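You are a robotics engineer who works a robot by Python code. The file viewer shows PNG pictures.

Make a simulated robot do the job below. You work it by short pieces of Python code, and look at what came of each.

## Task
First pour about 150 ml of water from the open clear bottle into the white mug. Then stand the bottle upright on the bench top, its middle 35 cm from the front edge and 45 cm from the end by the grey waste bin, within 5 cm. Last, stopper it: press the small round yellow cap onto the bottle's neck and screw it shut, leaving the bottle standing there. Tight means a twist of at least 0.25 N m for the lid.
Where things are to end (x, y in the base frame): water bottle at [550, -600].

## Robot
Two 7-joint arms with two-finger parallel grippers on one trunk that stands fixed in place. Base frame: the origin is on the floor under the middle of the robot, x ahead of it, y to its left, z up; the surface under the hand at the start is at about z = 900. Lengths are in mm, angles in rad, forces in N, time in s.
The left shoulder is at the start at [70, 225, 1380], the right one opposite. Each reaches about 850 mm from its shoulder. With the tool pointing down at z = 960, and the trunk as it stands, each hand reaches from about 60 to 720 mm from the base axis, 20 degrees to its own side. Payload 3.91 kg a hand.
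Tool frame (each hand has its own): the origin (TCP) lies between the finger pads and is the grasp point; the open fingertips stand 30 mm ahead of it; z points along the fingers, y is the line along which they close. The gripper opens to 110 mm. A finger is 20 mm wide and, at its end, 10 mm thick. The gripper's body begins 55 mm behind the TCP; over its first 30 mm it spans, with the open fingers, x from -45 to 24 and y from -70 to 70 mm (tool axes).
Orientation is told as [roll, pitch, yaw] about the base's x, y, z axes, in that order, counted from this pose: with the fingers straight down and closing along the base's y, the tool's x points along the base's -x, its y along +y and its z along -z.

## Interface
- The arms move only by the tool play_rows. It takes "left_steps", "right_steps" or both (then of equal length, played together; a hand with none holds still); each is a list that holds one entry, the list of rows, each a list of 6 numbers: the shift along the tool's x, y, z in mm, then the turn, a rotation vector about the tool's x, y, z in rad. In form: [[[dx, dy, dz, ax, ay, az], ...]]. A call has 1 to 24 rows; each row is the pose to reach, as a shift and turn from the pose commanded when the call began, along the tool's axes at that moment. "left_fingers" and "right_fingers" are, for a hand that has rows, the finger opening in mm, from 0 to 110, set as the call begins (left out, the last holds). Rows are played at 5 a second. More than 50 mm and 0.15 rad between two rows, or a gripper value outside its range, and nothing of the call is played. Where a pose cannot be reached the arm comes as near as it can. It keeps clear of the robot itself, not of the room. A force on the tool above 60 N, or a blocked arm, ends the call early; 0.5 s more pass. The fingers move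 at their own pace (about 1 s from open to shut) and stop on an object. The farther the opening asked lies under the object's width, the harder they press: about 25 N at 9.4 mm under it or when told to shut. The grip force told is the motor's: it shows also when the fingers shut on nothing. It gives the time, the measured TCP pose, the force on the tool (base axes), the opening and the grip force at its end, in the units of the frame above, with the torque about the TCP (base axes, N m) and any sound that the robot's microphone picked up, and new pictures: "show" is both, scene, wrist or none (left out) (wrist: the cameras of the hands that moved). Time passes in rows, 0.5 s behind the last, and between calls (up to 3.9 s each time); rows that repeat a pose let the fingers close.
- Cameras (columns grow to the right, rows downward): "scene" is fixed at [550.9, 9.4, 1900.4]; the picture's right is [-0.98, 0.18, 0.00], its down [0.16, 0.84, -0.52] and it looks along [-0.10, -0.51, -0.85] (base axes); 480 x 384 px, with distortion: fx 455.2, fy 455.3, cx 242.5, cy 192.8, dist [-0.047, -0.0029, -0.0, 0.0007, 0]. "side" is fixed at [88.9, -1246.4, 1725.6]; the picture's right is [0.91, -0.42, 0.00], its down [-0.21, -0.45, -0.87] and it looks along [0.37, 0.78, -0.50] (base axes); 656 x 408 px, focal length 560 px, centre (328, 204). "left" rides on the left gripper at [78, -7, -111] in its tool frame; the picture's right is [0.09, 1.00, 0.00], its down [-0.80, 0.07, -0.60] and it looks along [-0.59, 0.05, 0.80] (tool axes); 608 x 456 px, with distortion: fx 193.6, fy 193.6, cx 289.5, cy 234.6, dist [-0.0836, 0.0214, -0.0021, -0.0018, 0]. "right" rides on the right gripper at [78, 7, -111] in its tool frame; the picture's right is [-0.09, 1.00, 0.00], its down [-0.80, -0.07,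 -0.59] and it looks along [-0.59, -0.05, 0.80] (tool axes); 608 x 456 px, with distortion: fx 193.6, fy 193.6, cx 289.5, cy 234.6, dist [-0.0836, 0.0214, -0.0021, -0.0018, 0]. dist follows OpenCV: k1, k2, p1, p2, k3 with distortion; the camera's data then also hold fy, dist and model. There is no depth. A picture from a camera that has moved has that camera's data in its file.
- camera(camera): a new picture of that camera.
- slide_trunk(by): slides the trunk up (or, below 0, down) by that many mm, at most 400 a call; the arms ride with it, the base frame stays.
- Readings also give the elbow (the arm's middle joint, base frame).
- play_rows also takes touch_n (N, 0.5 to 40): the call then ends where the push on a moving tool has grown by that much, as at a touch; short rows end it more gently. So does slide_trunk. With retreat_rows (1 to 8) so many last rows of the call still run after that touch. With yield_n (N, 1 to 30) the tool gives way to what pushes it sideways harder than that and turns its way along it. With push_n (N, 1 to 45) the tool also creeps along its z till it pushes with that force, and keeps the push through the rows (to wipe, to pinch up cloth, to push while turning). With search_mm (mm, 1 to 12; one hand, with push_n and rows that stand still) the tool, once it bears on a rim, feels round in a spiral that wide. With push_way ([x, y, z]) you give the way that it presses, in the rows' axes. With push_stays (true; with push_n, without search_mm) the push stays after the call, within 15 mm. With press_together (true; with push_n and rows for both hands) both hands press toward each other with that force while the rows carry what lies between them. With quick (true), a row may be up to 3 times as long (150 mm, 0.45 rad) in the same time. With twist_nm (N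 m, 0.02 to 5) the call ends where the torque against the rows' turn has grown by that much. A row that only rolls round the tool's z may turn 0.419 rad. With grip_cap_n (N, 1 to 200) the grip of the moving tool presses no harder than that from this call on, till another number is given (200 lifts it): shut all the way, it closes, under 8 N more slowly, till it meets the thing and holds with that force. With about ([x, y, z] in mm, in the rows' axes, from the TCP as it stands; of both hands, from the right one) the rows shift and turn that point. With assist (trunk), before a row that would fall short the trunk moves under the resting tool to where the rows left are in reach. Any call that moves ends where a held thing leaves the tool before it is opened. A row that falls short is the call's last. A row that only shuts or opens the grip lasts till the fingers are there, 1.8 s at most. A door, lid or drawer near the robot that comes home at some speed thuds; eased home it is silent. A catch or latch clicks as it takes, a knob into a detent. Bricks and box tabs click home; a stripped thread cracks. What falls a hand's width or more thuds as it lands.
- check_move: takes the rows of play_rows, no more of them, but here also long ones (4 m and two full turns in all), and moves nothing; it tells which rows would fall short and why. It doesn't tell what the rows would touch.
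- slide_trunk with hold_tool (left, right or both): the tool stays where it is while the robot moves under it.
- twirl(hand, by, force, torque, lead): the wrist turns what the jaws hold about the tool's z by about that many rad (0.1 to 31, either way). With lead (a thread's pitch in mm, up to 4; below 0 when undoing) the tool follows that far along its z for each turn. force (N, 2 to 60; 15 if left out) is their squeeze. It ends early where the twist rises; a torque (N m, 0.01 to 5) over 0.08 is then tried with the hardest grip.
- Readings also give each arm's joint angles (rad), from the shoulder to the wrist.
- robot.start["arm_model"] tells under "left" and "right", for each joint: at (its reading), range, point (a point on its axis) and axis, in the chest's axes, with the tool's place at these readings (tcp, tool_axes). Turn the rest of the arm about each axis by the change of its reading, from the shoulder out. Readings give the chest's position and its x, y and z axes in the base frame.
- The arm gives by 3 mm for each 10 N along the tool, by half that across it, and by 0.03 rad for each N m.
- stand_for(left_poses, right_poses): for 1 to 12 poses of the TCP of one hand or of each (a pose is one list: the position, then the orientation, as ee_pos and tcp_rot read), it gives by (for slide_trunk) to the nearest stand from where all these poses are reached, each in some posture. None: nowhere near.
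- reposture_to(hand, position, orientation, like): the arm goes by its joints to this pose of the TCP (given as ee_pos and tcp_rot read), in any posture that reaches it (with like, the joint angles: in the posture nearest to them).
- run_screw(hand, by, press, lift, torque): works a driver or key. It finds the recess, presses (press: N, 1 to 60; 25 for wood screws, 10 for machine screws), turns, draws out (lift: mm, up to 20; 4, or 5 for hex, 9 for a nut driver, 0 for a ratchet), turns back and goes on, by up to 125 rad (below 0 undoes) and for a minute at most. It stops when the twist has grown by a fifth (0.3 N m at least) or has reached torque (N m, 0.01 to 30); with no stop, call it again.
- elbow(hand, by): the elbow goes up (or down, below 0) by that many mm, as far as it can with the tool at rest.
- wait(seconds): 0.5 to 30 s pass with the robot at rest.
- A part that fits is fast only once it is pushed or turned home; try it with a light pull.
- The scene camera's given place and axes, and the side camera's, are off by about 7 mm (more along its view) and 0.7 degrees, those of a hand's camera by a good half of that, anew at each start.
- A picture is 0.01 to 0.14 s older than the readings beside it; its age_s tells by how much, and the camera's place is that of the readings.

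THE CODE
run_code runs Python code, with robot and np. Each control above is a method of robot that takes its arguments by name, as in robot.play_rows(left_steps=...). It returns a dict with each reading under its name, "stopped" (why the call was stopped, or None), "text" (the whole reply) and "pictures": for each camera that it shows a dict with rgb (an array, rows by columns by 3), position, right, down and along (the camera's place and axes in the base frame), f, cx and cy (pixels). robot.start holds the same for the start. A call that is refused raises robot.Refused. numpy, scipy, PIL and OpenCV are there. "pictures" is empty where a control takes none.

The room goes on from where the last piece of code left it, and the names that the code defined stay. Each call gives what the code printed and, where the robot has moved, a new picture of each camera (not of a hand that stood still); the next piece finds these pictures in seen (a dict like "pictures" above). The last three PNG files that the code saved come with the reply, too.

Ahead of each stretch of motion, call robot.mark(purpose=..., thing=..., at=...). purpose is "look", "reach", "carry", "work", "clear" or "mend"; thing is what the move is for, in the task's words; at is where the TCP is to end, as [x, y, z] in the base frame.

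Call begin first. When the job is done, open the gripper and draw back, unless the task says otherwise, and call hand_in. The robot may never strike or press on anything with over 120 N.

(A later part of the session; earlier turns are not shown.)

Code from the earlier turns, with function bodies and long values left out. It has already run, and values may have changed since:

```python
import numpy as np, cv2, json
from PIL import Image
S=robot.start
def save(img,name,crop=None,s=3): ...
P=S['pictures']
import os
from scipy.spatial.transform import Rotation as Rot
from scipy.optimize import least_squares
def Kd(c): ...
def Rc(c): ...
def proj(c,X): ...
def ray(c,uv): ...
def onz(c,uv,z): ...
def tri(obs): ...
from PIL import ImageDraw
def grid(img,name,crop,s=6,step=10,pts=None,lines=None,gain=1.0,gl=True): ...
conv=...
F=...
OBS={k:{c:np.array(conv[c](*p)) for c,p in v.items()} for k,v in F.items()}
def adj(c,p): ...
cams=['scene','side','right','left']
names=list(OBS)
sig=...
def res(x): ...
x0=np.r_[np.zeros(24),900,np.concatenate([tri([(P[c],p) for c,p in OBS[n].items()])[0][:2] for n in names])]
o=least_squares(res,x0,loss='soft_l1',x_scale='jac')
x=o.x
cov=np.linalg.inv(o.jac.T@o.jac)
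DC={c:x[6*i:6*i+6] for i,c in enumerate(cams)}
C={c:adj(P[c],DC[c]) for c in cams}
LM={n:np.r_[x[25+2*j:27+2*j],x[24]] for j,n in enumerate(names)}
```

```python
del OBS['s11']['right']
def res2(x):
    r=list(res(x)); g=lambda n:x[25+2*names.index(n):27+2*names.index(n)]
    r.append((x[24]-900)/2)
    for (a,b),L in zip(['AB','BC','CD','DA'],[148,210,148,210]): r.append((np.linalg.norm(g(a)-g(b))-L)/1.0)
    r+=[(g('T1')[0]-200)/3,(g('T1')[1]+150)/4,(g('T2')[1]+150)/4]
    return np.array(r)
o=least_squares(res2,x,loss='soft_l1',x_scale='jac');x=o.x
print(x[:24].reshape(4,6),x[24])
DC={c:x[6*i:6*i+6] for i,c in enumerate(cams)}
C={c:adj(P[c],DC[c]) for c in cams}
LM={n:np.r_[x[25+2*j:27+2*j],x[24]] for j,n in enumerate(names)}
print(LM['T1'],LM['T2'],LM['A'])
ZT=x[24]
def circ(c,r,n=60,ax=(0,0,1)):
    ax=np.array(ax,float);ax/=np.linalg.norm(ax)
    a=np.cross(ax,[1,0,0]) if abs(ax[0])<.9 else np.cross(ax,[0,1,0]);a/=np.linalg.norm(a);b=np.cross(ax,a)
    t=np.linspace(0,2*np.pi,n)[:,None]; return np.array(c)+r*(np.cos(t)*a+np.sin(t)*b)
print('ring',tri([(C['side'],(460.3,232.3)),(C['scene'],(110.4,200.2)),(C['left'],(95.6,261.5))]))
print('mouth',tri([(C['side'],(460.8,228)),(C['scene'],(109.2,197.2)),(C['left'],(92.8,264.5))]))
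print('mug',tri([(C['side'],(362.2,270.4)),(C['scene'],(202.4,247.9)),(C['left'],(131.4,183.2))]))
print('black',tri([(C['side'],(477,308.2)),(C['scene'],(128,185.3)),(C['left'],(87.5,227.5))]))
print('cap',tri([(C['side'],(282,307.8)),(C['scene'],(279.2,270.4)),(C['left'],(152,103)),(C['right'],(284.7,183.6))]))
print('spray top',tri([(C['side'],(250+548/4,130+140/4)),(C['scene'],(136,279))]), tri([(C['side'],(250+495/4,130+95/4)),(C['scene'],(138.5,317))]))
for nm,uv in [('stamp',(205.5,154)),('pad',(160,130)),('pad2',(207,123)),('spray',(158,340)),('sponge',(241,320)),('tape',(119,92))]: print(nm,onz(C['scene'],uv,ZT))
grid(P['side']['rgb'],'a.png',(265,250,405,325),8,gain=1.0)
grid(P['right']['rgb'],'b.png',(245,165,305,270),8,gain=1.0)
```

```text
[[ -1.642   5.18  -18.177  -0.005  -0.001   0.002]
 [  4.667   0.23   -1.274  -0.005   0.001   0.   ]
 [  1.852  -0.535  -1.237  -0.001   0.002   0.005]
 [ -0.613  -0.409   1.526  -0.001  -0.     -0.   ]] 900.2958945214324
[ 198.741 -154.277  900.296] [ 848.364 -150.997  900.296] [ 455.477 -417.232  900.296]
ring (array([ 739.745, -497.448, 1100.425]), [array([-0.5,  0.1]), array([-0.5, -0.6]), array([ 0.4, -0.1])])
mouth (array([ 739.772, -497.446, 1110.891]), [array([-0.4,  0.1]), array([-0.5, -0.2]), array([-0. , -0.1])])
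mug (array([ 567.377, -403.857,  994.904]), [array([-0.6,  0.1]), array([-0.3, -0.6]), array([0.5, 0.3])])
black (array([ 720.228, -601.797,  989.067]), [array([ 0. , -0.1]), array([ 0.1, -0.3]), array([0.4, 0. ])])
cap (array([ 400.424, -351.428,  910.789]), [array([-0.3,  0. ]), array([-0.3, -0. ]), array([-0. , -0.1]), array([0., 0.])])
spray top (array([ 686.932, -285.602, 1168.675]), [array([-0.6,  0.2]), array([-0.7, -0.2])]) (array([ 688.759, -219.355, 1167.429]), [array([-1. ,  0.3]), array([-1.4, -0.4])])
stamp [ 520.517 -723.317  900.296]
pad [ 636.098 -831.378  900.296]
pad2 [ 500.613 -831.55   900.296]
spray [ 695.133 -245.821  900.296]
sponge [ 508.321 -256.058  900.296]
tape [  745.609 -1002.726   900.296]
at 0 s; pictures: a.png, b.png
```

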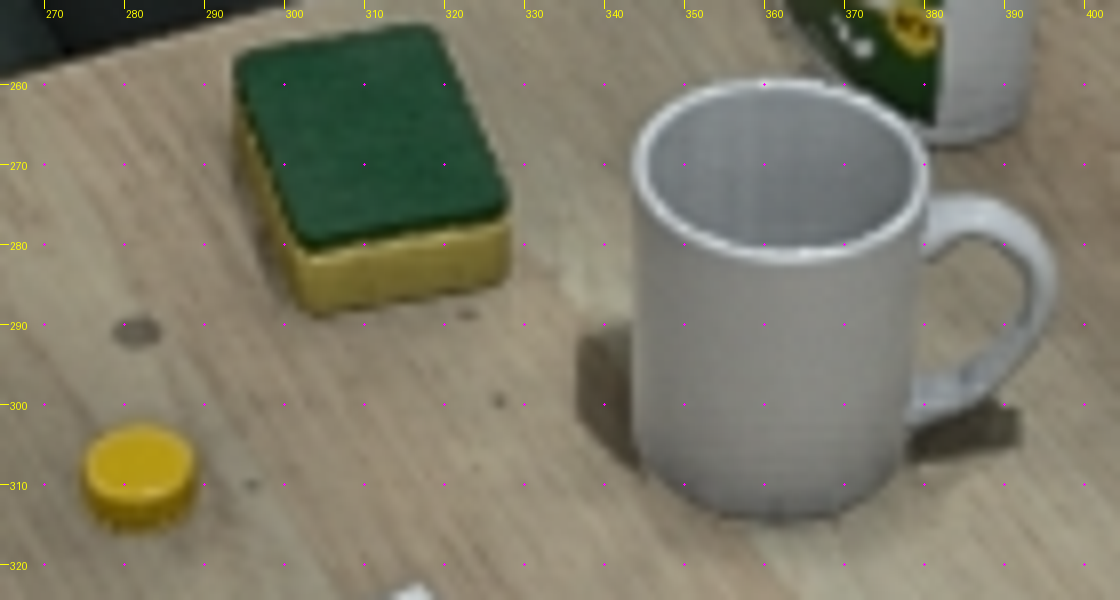

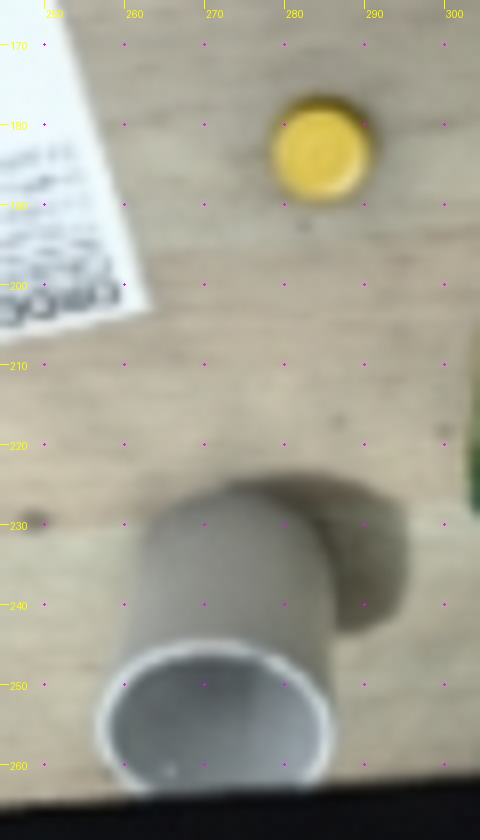

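```python
def shot(cam,n=6):
    ims=[]
    for i in range(n):
        r=robot.camera(camera=cam); p=r['pictures'][cam]; ims.append(p['rgb'].astype(float))
    p=dict(p); p['rgb']=np.mean(ims,0).round().astype(np.uint8); p['raw']={k:p[k] for k in p if k!='rgb'}
    return adj(p,DC[cam])
r=robot.camera(camera='side'); print(r.keys(), r.get('t'), r['text'])
A0={c:shot(c) for c in cams}
print(robot.camera(camera='side').get('t'))
B=np.array([739.8,-497.4,900]);M=np.array([567.4,-403.9,900]);K=np.array([720.2,-601.8,900]);CAP=np.array([400.4,-351.4,900])
z=lambda h:np.array([0,0,h])
mods=[(B,0,30),(B,140,32.5),(B,200,16.5),(B,211,13),(M,95,40),(M,0,40),(K,90,37),(K,0,37),(CAP,12,15.5),(CAP,0,15.5)]
def ov(c): return [proj(c,circ(p+z(h),r)) for p,h,r in mods]
grid(A0['side']['rgb'],'a.png',(425,215,485,325),10,gain=1.3,lines=ov(A0['side']),gl=False)
grid(A0['side']['rgb'],'b.png',(425,215,485,325),10,gain=1.3,gl=False)
grid(A0['scene']['rgb'],'c.png',(90,165,295,290),7,gain=1.3,lines=ov(A0['scene']),gl=False)
```

```text
dict_keys(['stopped', 'text', 'taken', 'pictures']) None taken
None
at 0 s; pictures: a.png, b.png, c.png
```

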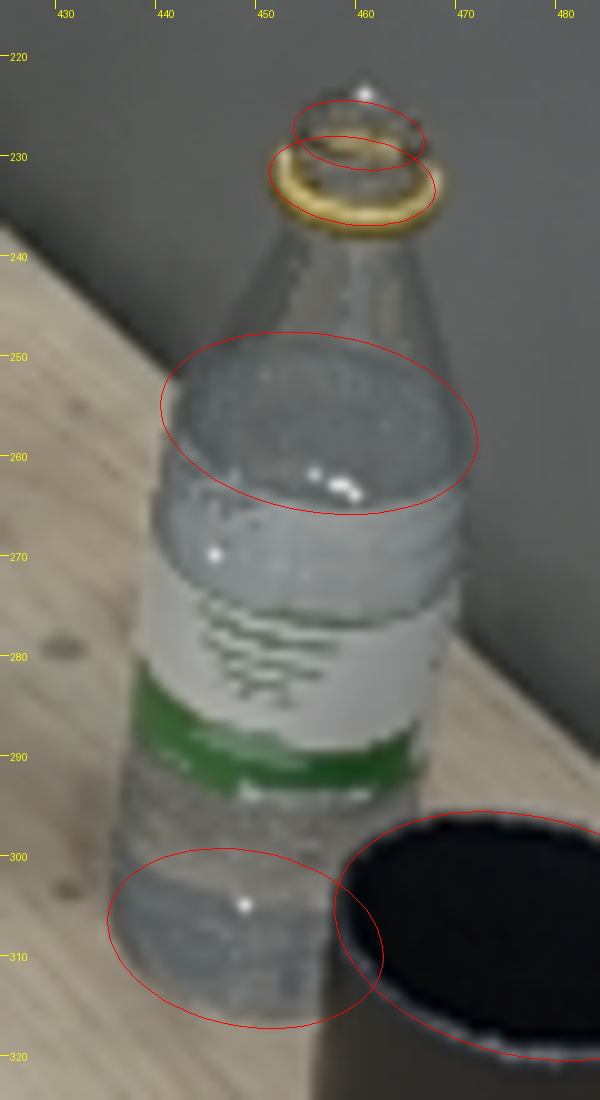

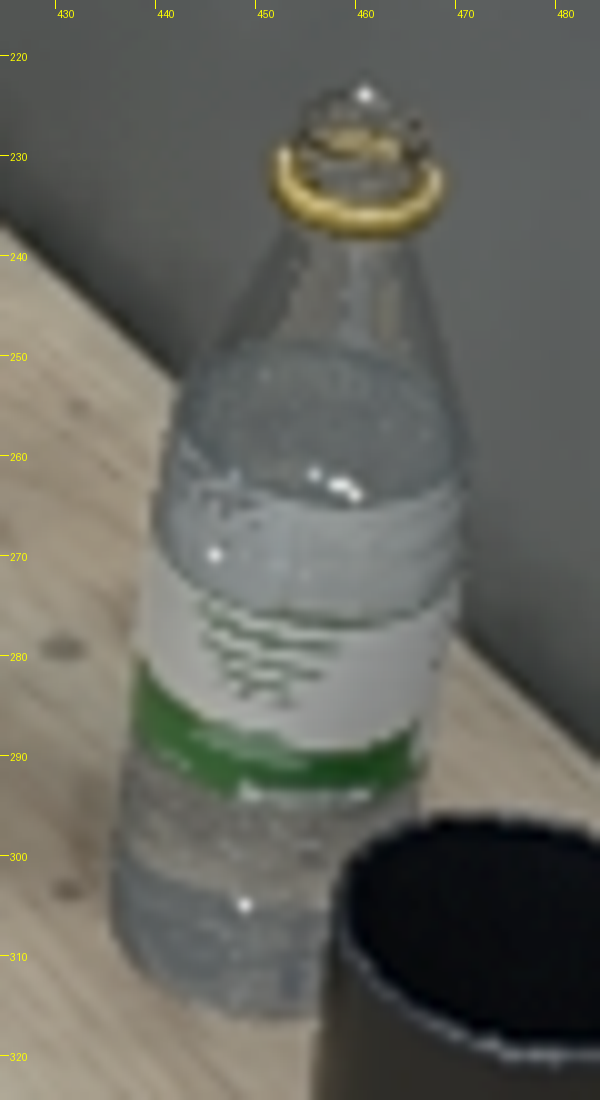

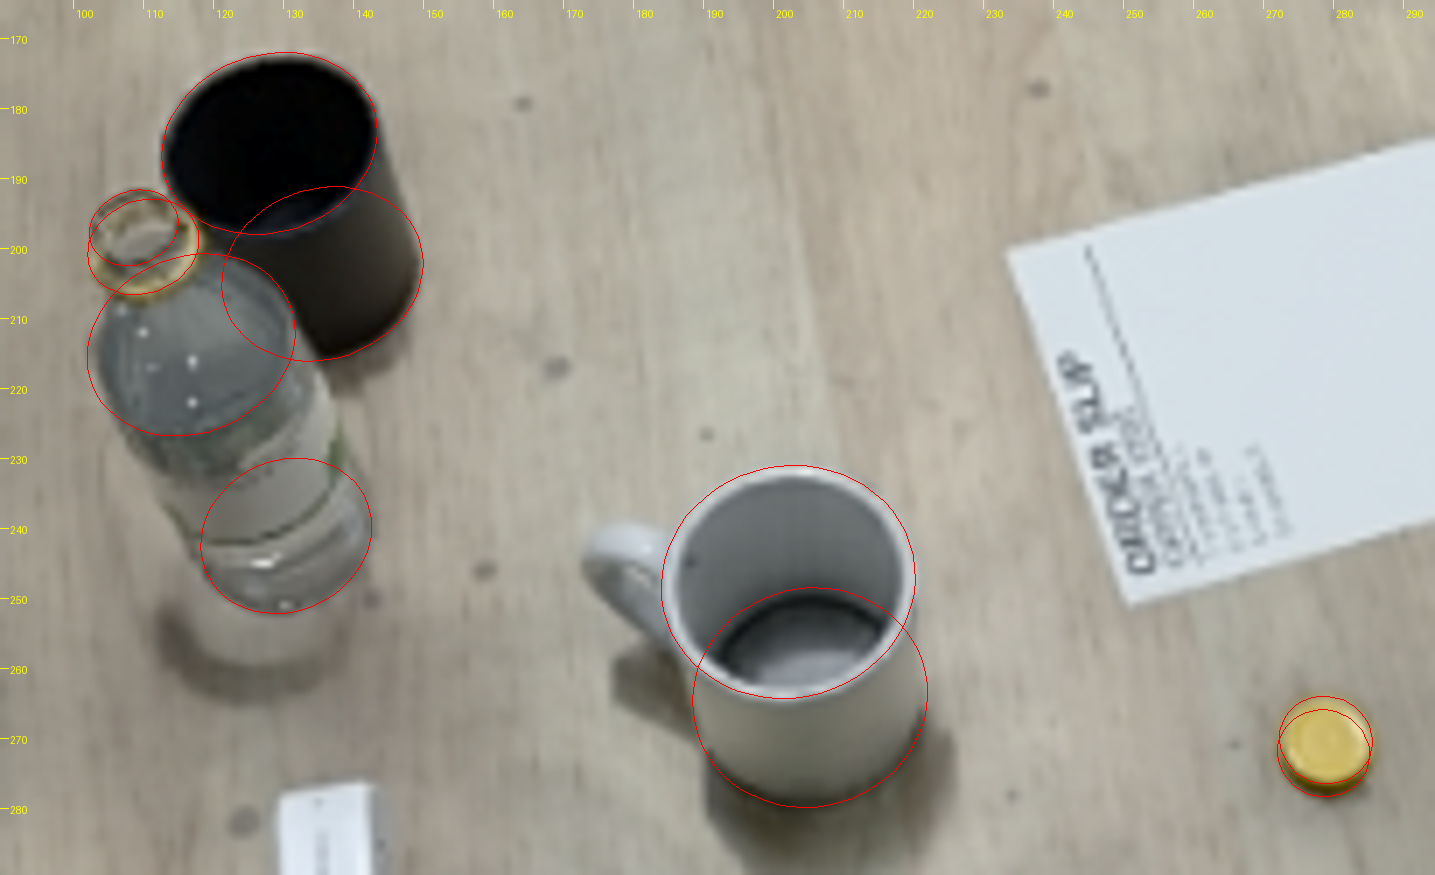

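```python
AM=S['arm_model']
CH0=np.array(S['chest position']);CA0=np.array(S['chest axes']).T
R0=np.diag([-1.,1,-1])
def rpy2R(r): return Rot.from_euler('xyz',r).as_matrix()@R0
def R2rpy(R): return Rot.from_matrix(R@R0.T).as_euler('xyz')
def fk(q,hand='right',ch=CH0,allp=False):
    m=AM[hand];R=np.eye(3);t=np.zeros(3);pts=[];axs=[]
    for i in range(7):
        a=np.array(m['axis'][i]);a/=np.linalg.norm(a);p=np.array(m['point'][i])
        pts.append(ch+CA0@(R@p+t));axs.append(CA0@R@a)
        Ri=Rot.from_rotvec(a*(q[i]-m['at'][i])).as_matrix()
        t=t+R@(p-Ri@p);R=R@Ri
    T=ch+CA0@(R@np.array(m['tcp'])+t);Rt=CA0@R@np.array(m['tool_axes']).T
    return (T,Rt,np.array(pts),np.array(axs)) if allp else (T,Rt)
print(fk(AM['right']['at'],allp=True))
LO,HI=np.array(AM['right']['range']).T
def ik(p,R,q0,hand='right',ch=CH0,w=0.0,it=60):
    def f(q):
        T,Rt=fk(q,hand,ch)
        u=(q-(LO+HI)/2)/((HI-LO)/2)
        return np.r_[(T-p),200*Rot.from_matrix(Rt@R.T).as_rotvec(),0.3*(q-q0),w*u**4]
    o=least_squares(f,np.clip(q0,LO+1e-3,HI-1e-3),bounds=(LO,HI),max_nfev=it)
    return o.x,np.linalg.norm(o.fun[:6])
def side_R(yaw,pitch,up=True):
    yaw,pitch=np.radians([yaw,pitch])
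    zt=np.array([np.cos(yaw)*np.cos(pitch),np.sin(yaw)*np.cos(pitch),-np.sin(pitch)])
    yt=np.array([-np.sin(yaw),np.cos(yaw),0])*(-1 if up else 1)
    return np.array([np.cross(yt,zt),yt,zt]).T
def down_R(yaw): return rpy2R([0,0,np.radians(yaw)])
print(side_R(0,20))
q0=np.array(AM['right']['at'])
rng=np.random.default_rng(0)
def sols(p,R,ch,n=12,hand='right'):
    out=[]
    for i in range(n):
        qs=rng.uniform(LO,HI)
        q,e=ik(p,R,qs,hand,ch,w=1.0)
        if e<1.5:
            q,e=ik(p,R,q,hand,ch,w=3.0);q,e=ik(p,R,q,hand,ch,w=3.0)
            if not any(np.abs(q-o).max()<.4 for o in out): out.append(q)
    return out
for dz in(0,-150):
    ch=CH0+z(dz);print('trunk',dz)
    for nm,p,R in[('grasp up',[738,-497,1003],side_R(-5,20)),('grasp dn',[738,-497,1003],side_R(-5,25,False)),('place',[548,-600,1003],side_R(-25,20)),('cap',[400,-351,932],down_R(0)),('top',[550,-600,1135],down_R(0))]:
        for q in sols(np.array(p),R,ch): print(nm,q.round(2),fk(q,'right',ch,True)[2][3].round())
print('left',[ik(np.array([520,-565,1000]),side_R(-60,20),rng.uniform(LO,HI),'left',CH0+z(-300))[1] for i in range(5)])
```

```text
(array([ 289.924, -331.905, 1272.912]), array([[-1.   , -0.001,  0.002],
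       [-0.001,  1.   , -0.001],
       [-0.002, -0.001, -1.   ]]), array([[  70.663, -154.975, 1380.849],
       [  70.691, -224.975, 1380.83 ],
       [  51.364, -297.667, 1430.264],
       [  24.789, -466.887, 1553.355],
       [ 253.326, -298.739, 1519.777],
       [ 289.474, -331.729, 1462.915],
       [ 289.615, -331.735, 1407.914]]), array([[ 0.   , -1.   ,  0.   ],
       [-0.931, -0.   , -0.364],
       [-0.215, -0.808,  0.549],
       [-0.325,  0.589,  0.74 ],
       [ 0.559, -0.511,  0.653],
       [ 0.674,  0.739,  0.001],
       [ 0.002, -0.001, -1.   ]]))
[[ 0.342  0.     0.94 ]
 [ 0.    -1.     0.   ]
 [ 0.94  -0.    -0.342]]
trunk 0
grasp up [ 0.88  0.77 -1.33  0.68  0.18  0.06 -1.69] [ 250. -421. 1240.]
grasp up [ 0.94  0.07  1.51  0.65 -0.34 -0.59  1.88] [ 312. -265. 1205.]
grasp dn [ 0.7   0.68 -0.6   0.7  -0.18 -0.    0.88] [ 238. -405. 1208.]
grasp dn [ 0.7   0.24  0.7   0.65 -0.42 -0.37 -0.38] [ 268. -310. 1170.]
grasp dn [ 0.63  0.53 -0.09  0.68 -0.33 -0.1   0.42] [ 241. -374. 1183.]
place [ 0.94 -0.12  1.87  1.34 -0.55 -0.8   1.97] [ 310. -207. 1200.]
place [ 0.26  1.29 -0.99  1.36  0.43 -0.37 -1.57] [ 107. -508. 1287.]
cap [ 1.16  1.19 -1.68  1.73 -1.1  -0.23  2.07] [ 190. -496. 1326.]
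top [ 0.87  0.54  0.4   0.91  0.02 -1.89 -0.68] [ 276. -386. 1231.]
top [-1.1   2.47 -0.03  0.84 -0.53  1.04  2.05] [ 289. -411. 1469.]
trunk -150
grasp up [ 1.51 -0.11  1.91  1.14  0.32 -0.83  1.  ] [ 370. -212. 1206.]
grasp up [ 0.99 -0.11  1.22  1.14 -0.23 -0.87  2.15] [ 325. -210. 1071.]
grasp up [ 1.06  1.08 -1.26  1.15 -0.1  -0.15 -1.68] [ 212. -481. 1159.]
grasp dn [ 0.67  0.83 -0.33  1.11 -0.46 -0.32  0.92] [ 215. -442. 1080.]
grasp dn [ 0.61  0.57  0.12  1.09 -0.54 -0.5   0.5 ] [ 231. -388. 1035.]
grasp dn [ 0.9   1.02 -0.88  1.12 -0.33 -0.2   1.28] [ 213. -472. 1134.]
grasp dn [ 0.67  0.27  0.54  1.1  -0.5  -0.71 -0.01] [ 262. -315. 1017.]
place [ 0.92 -0.23  1.47  1.7  -0.36 -1.01  2.22] [ 308. -177. 1052.]
place [ 0.33  1.68 -0.9   1.71  0.16 -0.47 -1.35] [  77. -525. 1252.]
place [-0.42  1.04  0.39  1.71 -0.16 -0.47 -1.95] [  29. -488. 1090.]
place [ 1.72 -0.05  2.09  1.7   0.37 -1.    0.73] [ 369. -229. 1266.]
cap [ 2.31 -0.15  2.57  2.08  0.54  0.32  3.  ] [ 302. -191. 1420.]
top [2.26 0.55 2.57 0.77 0.63 1.33 3.  ] [ 275. -390. 1377.]
top [ 2.18  0.6   2.57  0.62  0.94  1.36 -3.  ] [ 278. -404. 1355.]
top [ 1.66  0.75  0.34  0.09 -1.22 -2.01  0.46] [ 283. -434. 1270.]
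left [np.float64(219.60235587419135), np.float64(714.4502219188357), np.float64(141.327063287237), np.float64(141.32706346573855), np.float64(430.9283926247763)]
at 0 s; pictures: none, as the robot has not moved
```

```python
def box(lo,hi):
    L=[];lo=np.array(lo,float);hi=np.array(hi,float)
    for ax in range(3):
        o=[i for i in range(3) if i!=ax]
        for a in(lo,hi):
            for b in(lo,hi):
                p=np.zeros(3);p[o[0]]=a[o[0]];p[o[1]]=b[o[1]];q=p.copy();p[ax]=lo[ax];q[ax]=hi[ax];L.append(np.linspace(p,q,8))
    return L
def handlines(c,p,R,op=110):
    L=box([-45,-70,-85],[24,70,-55])+box([-10,op/2,-30],[10,op/2+10,30])+box([-10,-op/2-10,-30],[10,-op/2,30])+box([76,5,-113],[80,9,-109])+[np.array([[0,0,-190.],[0,0,0]])]
    return [proj(c,np.array(p)+l@R.T) for l in L]
pr=np.array(S['right_ee_pos']);Rr=rpy2R(S['right_tcp_rot']);pl=np.array(S['left_ee_pos']);Rl=rpy2R(S['left_tcp_rot'])
grid(A0['side']['rgb'],'a.png',(130,20,275,205),6,gain=2,lines=handlines(A0['side'],pr,Rr)+handlines(A0['side'],pl,Rl),gl=False)
grid(A0['scene']['rgb'],'b.png',(325,60,470,240),6,gain=2,lines=handlines(A0['scene'],pr,Rr),gl=False)
def rows_from(p0,R0_,poses):
    return [list(map(float,np.r_[R0_.T@(np.array(p)-p0),Rot.from_matrix(R0_.T@R).as_rotvec()])) for p,R in poses]
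r=robot.check_move(right_steps=[rows_from(pr,Rr,[([560,-520,1120],side_R(5,40,False)),([738,-497,1003],side_R(5,25,False))])])
print(r)
```

```text
{'stopped': None, 'text': 'every row is in reach', 'every row is in reach': '', 'pictures': {}}
at 0 s; pictures: scene, side, a.png, b.png
```

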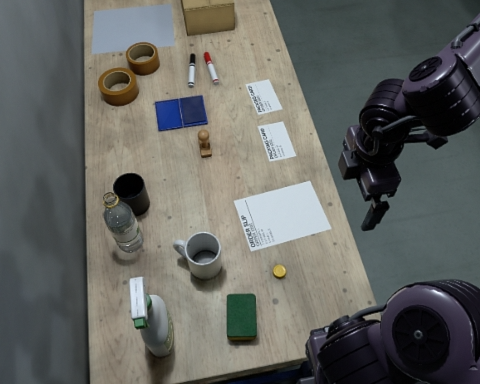

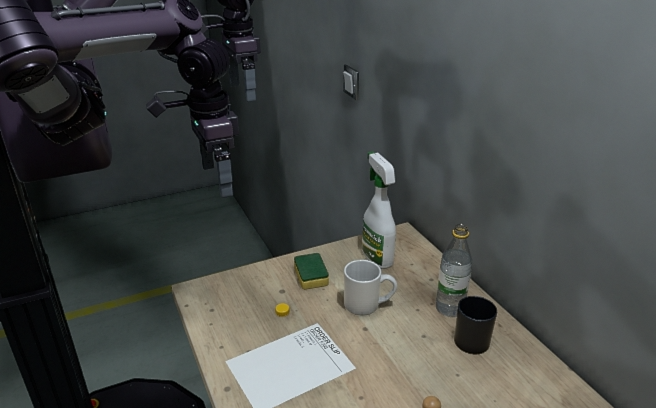

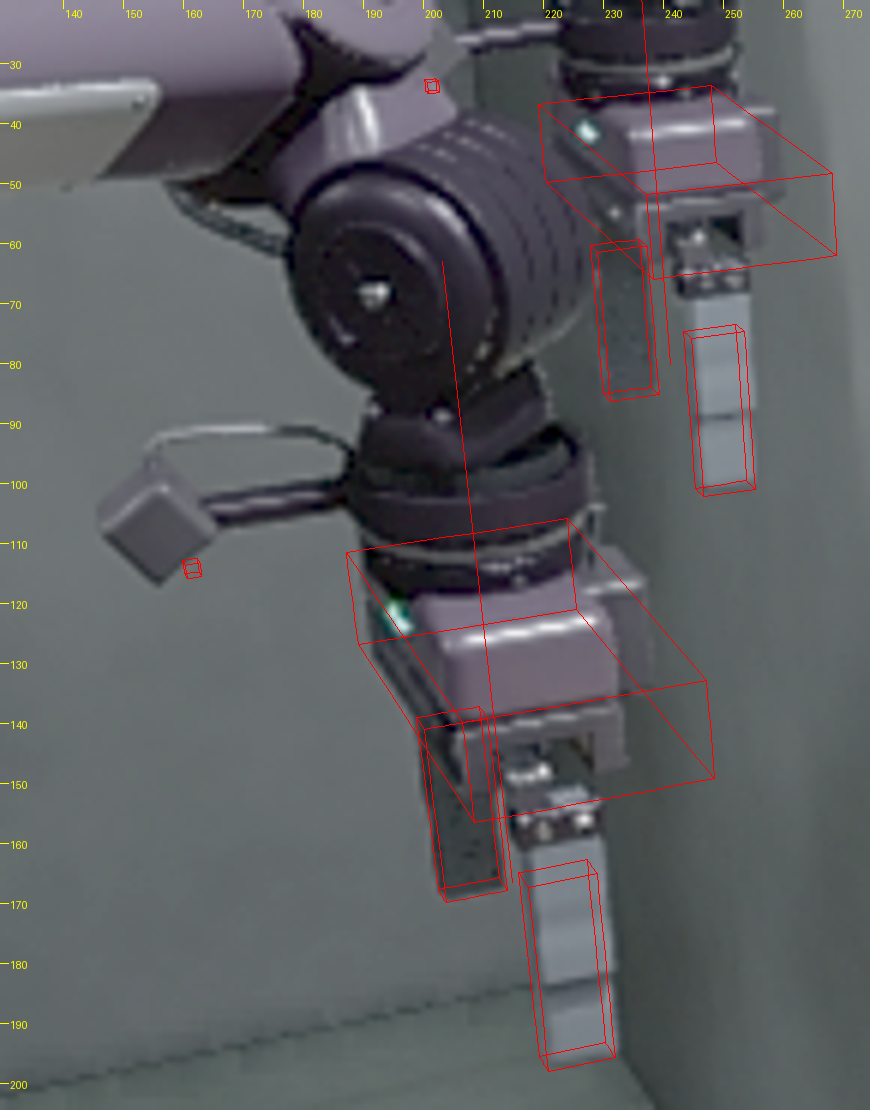

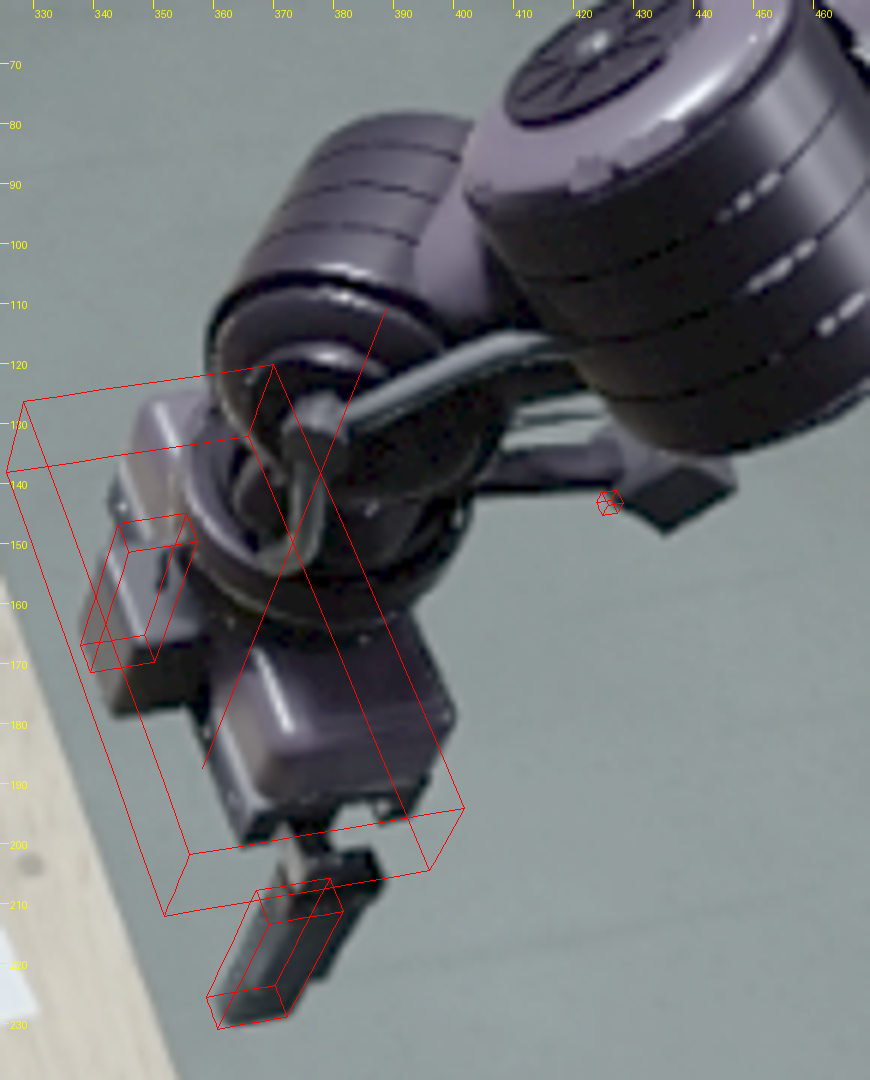

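```python
def rot(ax,a): return Rot.from_rotvec(np.array(ax,float)/np.linalg.norm(ax)*a).as_matrix()
HG=100.;HB=212.;PITCH=25;YAW=5
Rg=side_R(YAW,PITCH,False)
hd=np.array([np.cos(np.radians(YAW)),np.sin(np.radians(YAW)),0])
pg=B+z(HG)-2*hd
def pour_pose(theta,mouth,dyaw,beta):
    # bottle tilted by theta toward world yaw dyaw; beta = angle of the pour direction from the approach direction
    d=np.array([np.cos(np.radians(dyaw)),np.sin(np.radians(dyaw)),0])
    Rb=rot(np.cross([0,0,1],d),np.radians(theta))@rot([0,0,1],np.radians(dyaw-beta-YAW))
    return np.array(mouth)+Rb@(pg-B-z(HB)),Rb@Rg
def chain(cy,ty,dyaw=100,beta=85):
    Rp=side_R(-20,PITCH,False);pp=np.array([548,-599,1000.])
    L=[([560,-520,1120],side_R(5,40,False)),(pg,Rg),(pg+z(40),Rg)]
    L+=[pour_pose(45,M+[0,-40,190],dyaw,beta),pour_pose(65,M+[0,-5,145],dyaw,beta),pour_pose(86,M+[0,-5,130],dyaw,beta),pour_pose(45,M+[0,-40,190],dyaw,beta)]
    L+=[(pp+z(30),Rp),(pp,Rp),(pp-90*Rp[:,2],Rp),([400,-351,1010],down_R(cy)),([400,-351,932],down_R(cy)),([430,-400,1150],down_R(ty)),([548,-599,1160],down_R(ty)),([548,-599,1132],down_R(ty))]
    for k in(1,2): L.append(([548,-599,1132],down_R(ty-60*k)))
    return L
for cy,ty in[(0,0),(0,45),(45,90),(0,-45)]:
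    r=robot.check_move(right_steps=[rows_from(pr,Rr,chain(cy,ty))]);print(cy,ty,r['text'])
# self-motion for the neck pose
def scan(p,R,ch,n=40):
    out=[]
    lo,hi=LO.copy(),HI.copy();lo[6],hi[6]=-7,7
    for i in range(n):
        qs=rng.uniform(LO,HI)
        def f(q):
            T,Rt=fk(q,'right',ch);return np.r_[T-p,200*Rot.from_matrix(Rt@R.T).as_rotvec()]
        o=least_squares(f,qs,bounds=(lo,hi),max_nfev=60)
        if np.linalg.norm(o.fun)<1:
            q=o.x;q[6]=(q[6]+np.pi)%(2*np.pi)-np.pi;out.append(q)
    return sorted(out,key=lambda q:q[2])
for dz in(60,0,-100):
    print(dz)
    for q in scan(np.array([548,-599,1135]),down_R(0),CH0+z(dz),30): print(q.round(2),fk(q,'right',CH0+z(dz),True)[2][3].round())
```

```text
0 0 right hand would fall short: row 14, 17 (row 14: joint 3 at its end (1 is at the shoulder); short by 6.0 mm and 0.0 rad; another posture of the arm reaches the last pose; with assist the robot looks for a place from which the rows are in reach)
0 45 right hand would fall short: row 14 (row 14: joint 3, 5 at its end (1 is at the shoulder); short by 6.0 mm and 0.0 rad; another posture of the arm reaches the last pose; with assist the robot looks for a place from which the rows are in reach)
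45 90 every row is in reach
0 -45 right hand would fall short: row 14, 16, 17 (row 14: joint 3, 5 at its end (1 is at the shoulder); short by 5.0 mm and 0.0 rad; another posture of the arm reaches the last pose; with assist the robot looks for a place from which the rows are in reach)
60
[ 1.55  0.64 -2.54  0.25 -1.18  0.93  1.39] [ 317. -396. 1419.]
[ 1.57  0.66 -2.54  0.3  -1.17  0.9   1.41] [ 315. -400. 1425.]
[ 1.55  0.64 -2.54  0.26 -1.18  0.92  1.39] [ 317. -396. 1419.]
[ 1.55  0.65 -2.54  0.27 -1.18  0.92  1.39] [ 317. -397. 1420.]
[ 1.56  0.65 -2.54  0.27 -1.18  0.92  1.39] [ 316. -397. 1421.]
[ 1.56  0.65 -2.54  0.27 -1.18  0.92  1.39] [ 316. -397. 1421.]
[ 1.56  0.65 -2.54  0.28 -1.18  0.91  1.4 ] [ 316. -398. 1422.]
[ 1.33  0.77 -0.18  0.04 -1.19 -1.2   0.45] [ 288. -430. 1409.]
[ 1.33  0.77 -0.18  0.04 -1.19 -1.21  0.45] [ 288. -430. 1408.]
[ 1.33  0.77 -0.18  0.04 -1.19 -1.21  0.45] [ 288. -430. 1408.]
[ 1.3   0.77 -0.13  0.07 -1.2  -1.23  0.45] [ 286. -432. 1403.]
[ 0.83  0.52  0.32  0.8   0.47 -1.76 -1.05] [ 274. -378. 1281.]
[ 1.37  0.54  0.45  0.04  1.19 -1.2  -1.78] [ 322. -387. 1409.]
[ 0.79  0.51  0.47  0.86 -0.09 -1.77 -0.59] [ 267. -379. 1273.]
[ 0.81  0.52  0.52  0.83 -0.32 -1.77 -0.4 ] [ 267. -382. 1277.]
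[ 0.91  0.6   0.55  0.64 -0.86 -1.72  0.07] [ 272. -403. 1305.]
[ 1.6   0.65  2.51  0.36  1.14  0.89 -2.77] [ 303. -416. 1432.]
[ 1.58  0.67  2.53  0.31  1.17  0.9  -2.74] [ 299. -420. 1426.]
[ 1.75  0.58  2.56  0.64  0.85  0.91 -3.07] [ 314. -399. 1469.]
[ 1.76  0.58  2.56  0.65  0.83  0.92 -3.09] [ 314. -399. 1471.]
[ 1.77  0.58  2.57  0.68  0.81  0.92 -3.12] [ 315. -398. 1474.]
0
[-1.08  2.57 -0.4   0.92  0.22  1.06  2.65] [ 297. -395. 1482.]
[-1.07  2.56 -0.4   0.92  0.21  1.05  2.64] [ 297. -395. 1482.]
[-1.07  2.49 -0.12  0.89 -0.38  1.05  2.17] [ 288. -408. 1477.]
[-1.08  2.48 -0.05  0.87 -0.5   1.04  2.08] [ 288. -411. 1473.]
[ 1.34  0.54  0.09  0.21  1.32 -1.6  -1.86] [ 325. -380. 1341.]
[-1.15  2.44  0.12  0.78 -0.77  1.    1.85] [ 290. -416. 1458.]
[-1.15  2.44  0.13  0.77 -0.77  1.    1.84] [ 290. -416. 1458.]
[-1.15  2.44  0.13  0.77 -0.78  1.    1.84] [ 290. -416. 1458.]
[ 1.31  0.77  0.18  0.18 -1.32 -1.57  0.54] [ 282. -436. 1346.]
[ 0.88  0.57  0.24  0.87  0.48 -1.9  -1.05] [ 277. -390. 1237.]
[ 0.86  0.53  0.46  0.92 -0.12 -1.9  -0.57] [ 276. -384. 1229.]
[ 1.77  0.62  2.42  0.45  1.22  0.93 -2.75] [ 305. -411. 1413.]
[ 1.82  0.59  2.43  0.55  1.12  0.94 -2.85] [ 309. -403. 1426.]
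[ 1.66  0.71  2.57  0.22  1.32  1.03 -2.61] [ 291. -429. 1383.]
-100
[-1.15  2.48 -0.59  0.46  1.22  1.25 -2.75] [ 288. -417. 1361.]
[-1.15  2.48 -0.58  0.45  1.23  1.26 -2.74] [ 288. -418. 1359.]
[ 1.51  0.59 -0.39  0.16  1.34 -2.01 -1.88] [ 325. -385. 1284.]
[ 1.56  0.56 -0.32  0.09  1.34 -1.9  -1.89] [ 328. -380. 1298.]
[ 1.6   0.55 -0.26  0.03  1.33 -1.83 -1.88] [ 328. -378. 1308.]
[-0.9   2.56 -0.22  0.88 -0.48  1.21  2.09] [ 277. -393. 1421.]
[-0.96  2.54 -0.08  0.77 -0.8   1.2   1.82] [ 285. -396. 1405.]
[-0.98  2.54 -0.06  0.75 -0.84  1.2   1.79] [ 286. -396. 1402.]
[-1.02  2.53 -0.    0.69 -0.96  1.2   1.68] [ 291. -396. 1393.]
[-1.11  2.54  0.07  0.55 -1.14  1.22  1.5 ] [ 302. -393. 1373.]
[ 1.51  0.74  0.45  0.15 -1.34 -1.99  0.55] [ 286. -435. 1286.]
[ 2.09  0.58  2.49  0.66  1.    1.2  -2.97] [ 290. -400. 1389.]
[ 2.08  0.59  2.49  0.64  1.04  1.2  -2.94] [ 290. -402. 1386.]
[ 2.04  0.62  2.51  0.56  1.13  1.22 -2.85] [ 290. -408. 1375.]
[ 2.02  0.63  2.52  0.52  1.17  1.23 -2.8 ] [ 289. -412. 1369.]
[ 1.99  0.66  2.55  0.46  1.22  1.25 -2.75] [ 288. -417. 1361.]
[2.21 0.53 2.56 0.86 0.57 1.21 2.93] [ 284. -387. 1418.]
at 0 s; pictures: scene, side
```

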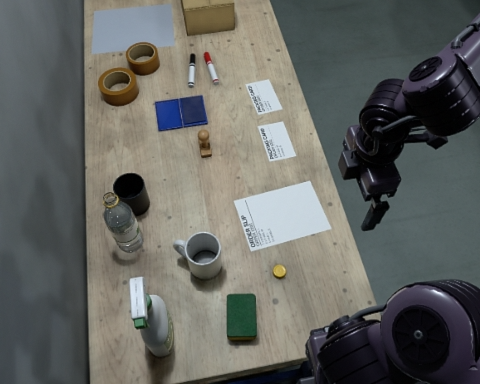

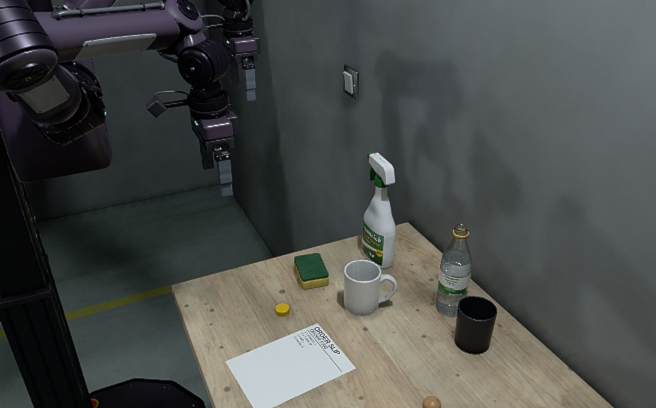

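```python
def chain2(xy,cy=45,ty=90,dyaw=100,beta=85):
    L=chain(cy,ty,dyaw,beta)[:12]
    x,y=xy
    L+=[([(x+400)/2,(y-351)/2,1150],down_R(ty)),([x,y,1155],down_R(ty)),([x,y,1132],down_R(ty)),([x+5,y-5,1132],down_R(ty)),([x,y,1128],down_R(ty-60)),([x,y,1128],down_R(ty-120))]
    return L
for xy in[(550,-600),(542,-594),(535,-588)]:
  for cy,ty in[(45,90),(90,150)]:
    r=robot.check_move(right_steps=[rows_from(pr,Rr,chain2(xy,cy,ty))]);print(xy,cy,ty,r['text'])
# clearance model
def boxpts(lo,hi,st=8):
    g=[np.linspace(a,b,max(2,int((b-a)/st)+1)) for a,b in zip(lo,hi)]
    return np.stack(np.meshgrid(*g),-1).reshape(-1,3)
def handpts(op):
    d={'fing':np.r_[boxpts([-10,op/2,-55],[10,op/2+16,5]),boxpts([-10,-op/2-16,-55],[10,-op/2,5]),boxpts([-10,op/2,5],[10,op/2+10,30]),boxpts([-10,-op/2-10,5],[10,-op/2,30])],
    'body':np.r_[boxpts([-24,-64,-100],[24,64,-55]),boxpts([-45,-22,-100],[-24,22,-60]),boxpts([-36,-36,-150],[36,36,-100])],
    'cam':boxpts([72,-10,-138],[105,24,-101]),'wrist':boxpts([-48,-48,-238],[48,48,-150],12)}
    return d
def dcyl(X,c,r,h):
    a=np.hypot(X[:,0]-c[0],X[:,1]-c[1])-r;b=X[:,2]-(900+h)
    return np.where((a<0)&(b<0),np.maximum(a,b),np.hypot(np.maximum(a,0),np.maximum(b,0)))
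PROF=np.array([[0,29],[6,32],[128,32],[140,30.3],[155,26],[170,20.5],[185,14.5],[192,13],[198,13],[198.1,17],[201,17],[201.1,13],[212,13]])
def botpts():
    return np.concatenate([circ([0,0,h],np.interp(h,*PROF.T),24) for h in np.r_[np.arange(0,212,6),200,212]])
def dbot(X,c):
    Y=botpts()+c;from scipy.spatial import cKDTree
    return cKDTree(Y).query(X)[0]
hp=tri([(C['side'],(395.5,285)),(C['scene'],(173.5,245))]);print('handle',hp)
OB={'mug':(M,40,95),'handle':(np.array([618,-425.,0]),22,88),'black':(K,37,90),'spray':([692,-255],52,272),'stamp':([520,-722],30,70),'sponge':([508,-258],55,32)}
def clear(p,R,op,held=None,bottle=None):
    d={k:np.array(p)+v@R.T for k,v in handpts(op).items()}
    if held is not None: d['bottle']=np.array(p)+held@R.T
    out={}
    for k,X in d.items():
        for n,(c,r,h) in OB.items(): out[k+'-'+n]=dcyl(X,c,r,h).min()
        out[k+'-table']=X[:,2].min()-900;out[k+'-wall']=850-X[:,0].max()
        if bottle is not None: out[k+'-bottle']=dbot(X,bottle).min()
    return out
def show(o,lim=35): return {k:round(float(v)) for k,v in sorted(o.items(),key=lambda t:t[1]) if v<lim}
for back in(120,80,40,0): print(back,show(clear(pg-back*Rg[:,2],Rg,100,bottle=B)))
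HELD=(botpts()+B-pg)@Rg
for th,mo in[(45,[0,-40,190]),(55,[0,-15,170]),(65,[0,-8,148]),(72,[0,-8,138]),(80,[0,-8,130])]:
    p,R=pour_pose(th,M+mo,100,85);print(th,p.round(),show(clear(p,R,64,HELD),45))
# retained volume against tilt
def Vtab(prof,wall=0.4,z0=3):
    zs=np.arange(z0+.25,212,.5);rs=np.interp(zs,*prof.T)-wall;rs=np.where(zs>190,11,rs)
    def V(th):
        t=np.radians(th);u=11-(212-zs)/np.tan(t)   # water where x>u
        c=np.clip(u/rs,-1,1);return np.sum(rs**2*(np.arccos(c)-c*np.sqrt(1-c*c)))*.5/1000
    return V,lambda h:np.sum(np.pi*rs[zs<h]**2)*.5/1000
V,Vh=Vtab(PROF);print(Vh(140),Vh(212),[(t,round(V(t))) for t in range(56,92,2)])
```

```text
(550, -600) 45 90 every row is in reach
(550, -600) 90 150 every row is in reach
(542, -594) 45 90 every row is in reach
(542, -594) 90 150 every row is in reach
(535, -588) 45 90 every row is in reach
(535, -588) 90 150 every row is in reach
handle (array([ 632.451, -438.923,  958.714]), [array([-0.3,  0.1]), array([-0.3, -0.1])])
120 {}
80 {'fing-black': 25, 'fing-bottle': 34}
40 {'fing-black': 9, 'fing-bottle': 19, 'body-handle': 31}
0 {'fing-black': 5, 'body-bottle': 13, 'body-black': 18, 'fing-bottle': 18, 'body-handle': 28, 'wrist-mug': 32}
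45 [ 579. -522. 1011.] {'bottle-table': 20, 'body-mug': 30, 'bottle-mug': 37, 'fing-mug': 38, 'fing-handle': 44}
55 [ 581. -510. 1006.] {'bottle-mug': 18, 'body-mug': 21, 'bottle-table': 25, 'fing-mug': 29, 'bottle-handle': 29, 'fing-handle': 37}
65 [ 583. -512. 1001.] {'bottle-mug': 10, 'bottle-handle': 23, 'body-mug': 25, 'bottle-table': 32, 'fing-mug': 37}
72 [ 584. -517. 1004.] {'bottle-mug': 10, 'bottle-handle': 23, 'body-mug': 24, 'bottle-table': 44}
80 [ 585. -521. 1011.] {'bottle-mug': 10, 'bottle-handle': 25, 'body-mug': 26}
427.3498099242069 513.609006591316 [(56, 506), (58, 504), (60, 502), (62, 499), (64, 494), (66, 488), (68, 481), (70, 472), (72, 460), (74, 445), (76, 424), (78, 397), (80, 360), (82, 318), (84, 273), (86, 227), (88, 181), (90, 137)]
at 0 s; pictures: scene, side
```

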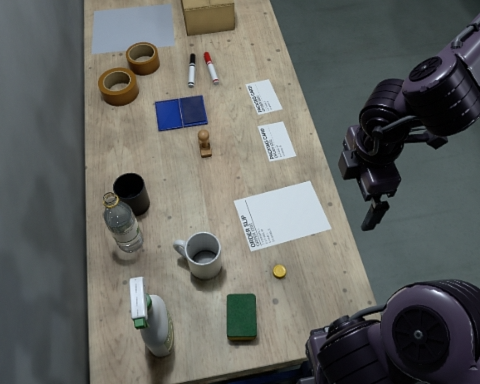

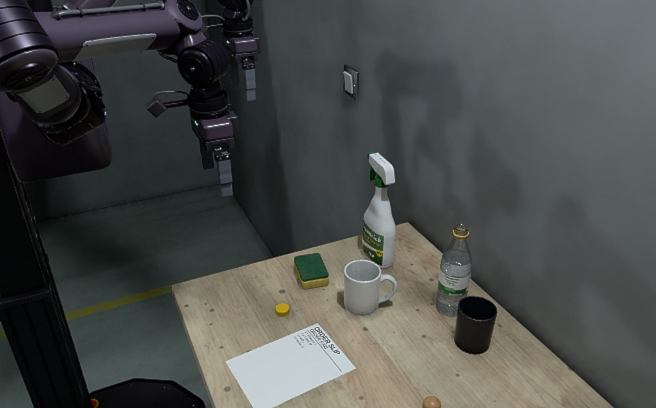

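```python
from scipy.interpolate import CubicSpline, PchipInterpolator
from scipy.spatial.transform import RotationSpline, Slerp
HG=105.;pg=B+z(HG)-2*hd
CMD=[pr.copy(),Rr.copy()];LOG=[]
def meas(r): return np.array(r['right_ee_pos'],float),rpy2R(r['right_tcp_rot'])
def ease(n,a=0.3,b=0.3):
    t=np.linspace(0,1,2001);v=np.ones_like(t)
    if a>0: v=np.minimum(v,np.sin(np.clip(t/a,0,1)*np.pi/2)**1.0)
    if b>0: v=np.minimum(v,np.sin(np.clip((1-t)/b,0,1)*np.pi/2)**1.0)
    s=np.cumsum(v);s=(s-s[0])/(s[-1]-s[0]);return np.interp(np.arange(1,n+1)/n,t,s)
def bez(ps,Rs,n,a=.3,b=.3,rspan=(0,1)):
    ps=np.array(ps,float);from math import comb
    t=np.linspace(0,1,400);k=len(ps)-1
    X=sum(comb(k,i)*((1-t)**(k-i)*t**i)[:,None]*ps[i] for i in range(k+1))
    L=np.r_[0,np.cumsum(np.linalg.norm(np.diff(X,axis=0),axis=1))];L=L/L[-1] if L[-1]>0 else t
    w=Rot.from_matrix(Rs[0].T@Rs[1]).as_rotvec();out=[]
    for s in ease(n,a,b):
        u=np.clip((s-rspan[0])/(rspan[1]-rspan[0]),0,1)
        out.append((np.array([np.interp(s,L,X[:,j]) for j in range(3)]),Rs[0]@Rot.from_rotvec(w*u).as_matrix()))
    return out
def steps(poses):
    q=[tuple(CMD)]+list(poses)
    return max(np.linalg.norm(np.array(a[0])-b[0]) for a,b in zip(q,q[1:])),max(Rot.from_matrix(a[1].T@b[1]).magnitude() for a,b in zip(q,q[1:]))
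def chk(poses):
    return robot.check_move(right_steps=[rows_from(CMD[0],CMD[1],poses)])['text']
def brief(r):
    print({k:r[k] for k in r if k.startswith('right_') or k in('t','stopped','chest position')})
    ex=[l for l in r['text'].split('\n') if not l.startswith(('left_','right_','t:','chest','trunk'))]
    if ex: print(ex)
def go(poses,fingers=None,quiet=False,**kw):
    if fingers is not None: kw['right_fingers']=fingers
    r=robot.play_rows(right_steps=[rows_from(CMD[0],CMD[1],poses)],**kw)
    LOG.append(r)
    if r['stopped'] or 'push_n' in kw or 'yield_n' in kw: CMD[:]=meas(r)
    else: CMD[:]=[np.array(poses[-1][0],float),poses[-1][1]]
    p,R=meas(r)
    if not quiet:
        brief(r);print('err',(p-poses[-1][0]).round(1),Rot.from_matrix(R@poses[-1][1].T).as_rotvec().round(4))
    return r
def minclear(poses,op,**kw):
    o={}
    for p,R in poses:
        for k,v in clear(p,R,op,**kw).items(): o[k]=min(v,o.get(k,1e9))
    return o
pre=pg-85*Rg[:,2]
path=bez([pr,pr+[90,-110,-60],pre-130*Rg[:,2],pre],[Rr,Rg],16,rspan=(0,.92))
print(steps(path),chk(path),show(minclear(path,110,bottle=B)),show(clear(pg,Rg,88,bottle=B)))
robot.mark(purpose='reach',thing='water bottle',at=[round(float(v)) for v in pg])
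r=go(path,fingers=88)
```

```text
(np.float64(38.20952840954913), 0.09881946597758116) every row is in reach {'fing-black': 31} {'fing-black': 12, 'fing-bottle': 12, 'body-bottle': 14, 'body-black': 21, 'body-handle': 32}
{'stopped': None, 't': 4.2, 'right_ee_pos': [658.5, -502.1, 1042.0], 'right_tcp_rot': [-0.001, -1.128, 0.092], 'right_wrist_force': [0.8, 0.0, 0.1], 'right_torque': [-0.01, 0.01, 0.02], 'right_opening': 87.9, 'right_grasp_force': 0.1, 'right_joint angles': [0.55, 1.14, -0.867, 1.215, -0.093, 0.075, 1.253], 'right_elbow': [155.9, -490.5, 1267.8], 'chest position': [5.6, -2.8, 1379.1]}
["right joints allow a turn about the tool's z of: [6.283, -4.712]"]
err [-2.6  2.2  1.1] [-0.001  0.006  0.004]
at 4 s; pictures: scene, right, side
```

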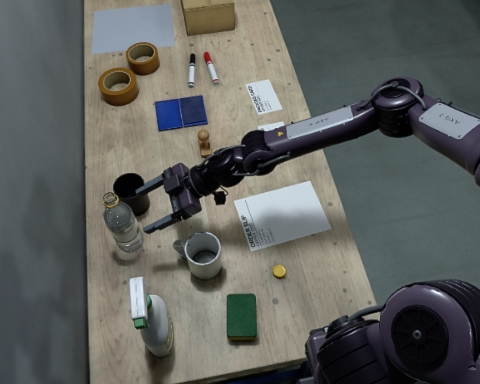

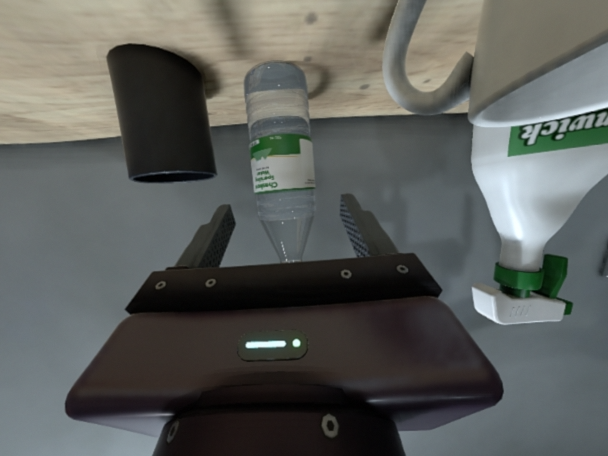

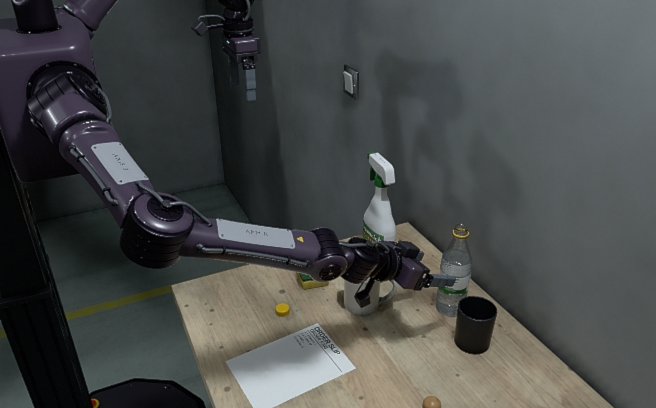

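```python
c=shot('right',4);G1=c
def sil(c,base,prof,ax=np.array([0,0,1.])):
    L=[[],[]]
    for h in np.arange(0,212.1,2):
        ctr=base+ax*h;r_=np.interp(h,*prof.T);v=c['position']-ctr;v=v-ax*(v@ax);D=np.linalg.norm(v);v/=D;w=np.cross(ax,v)
        a=r_/D
        for i,sg in enumerate((1,-1)): L[i].append(ctr+r_*(a*v+sg*np.sqrt(1-a*a)*w))
    return [proj(c,np.array(l)) for l in L]
L=sil(c,B,PROF)+[proj(c,circ(B+z(140),30)),proj(c,circ(K+z(90),37)),proj(c,circ(M+z(95),40))]
grid(c['rgb'],'a.png',(225,50,345,275),5,gain=1.5,lines=L,gl=False)
grid(c['rgb'],'b.png',(225,50,345,275),5,gain=1.5,gl=False)
p,R=meas(r)
grid(c['rgb'],'c.png',(90,0,608,330),2,step=50,gain=1.5,lines=L+handlines(c,p,R,88)[12:36],gl=False)
```

```text
at 4 s; pictures: a.png, b.png, c.png
```

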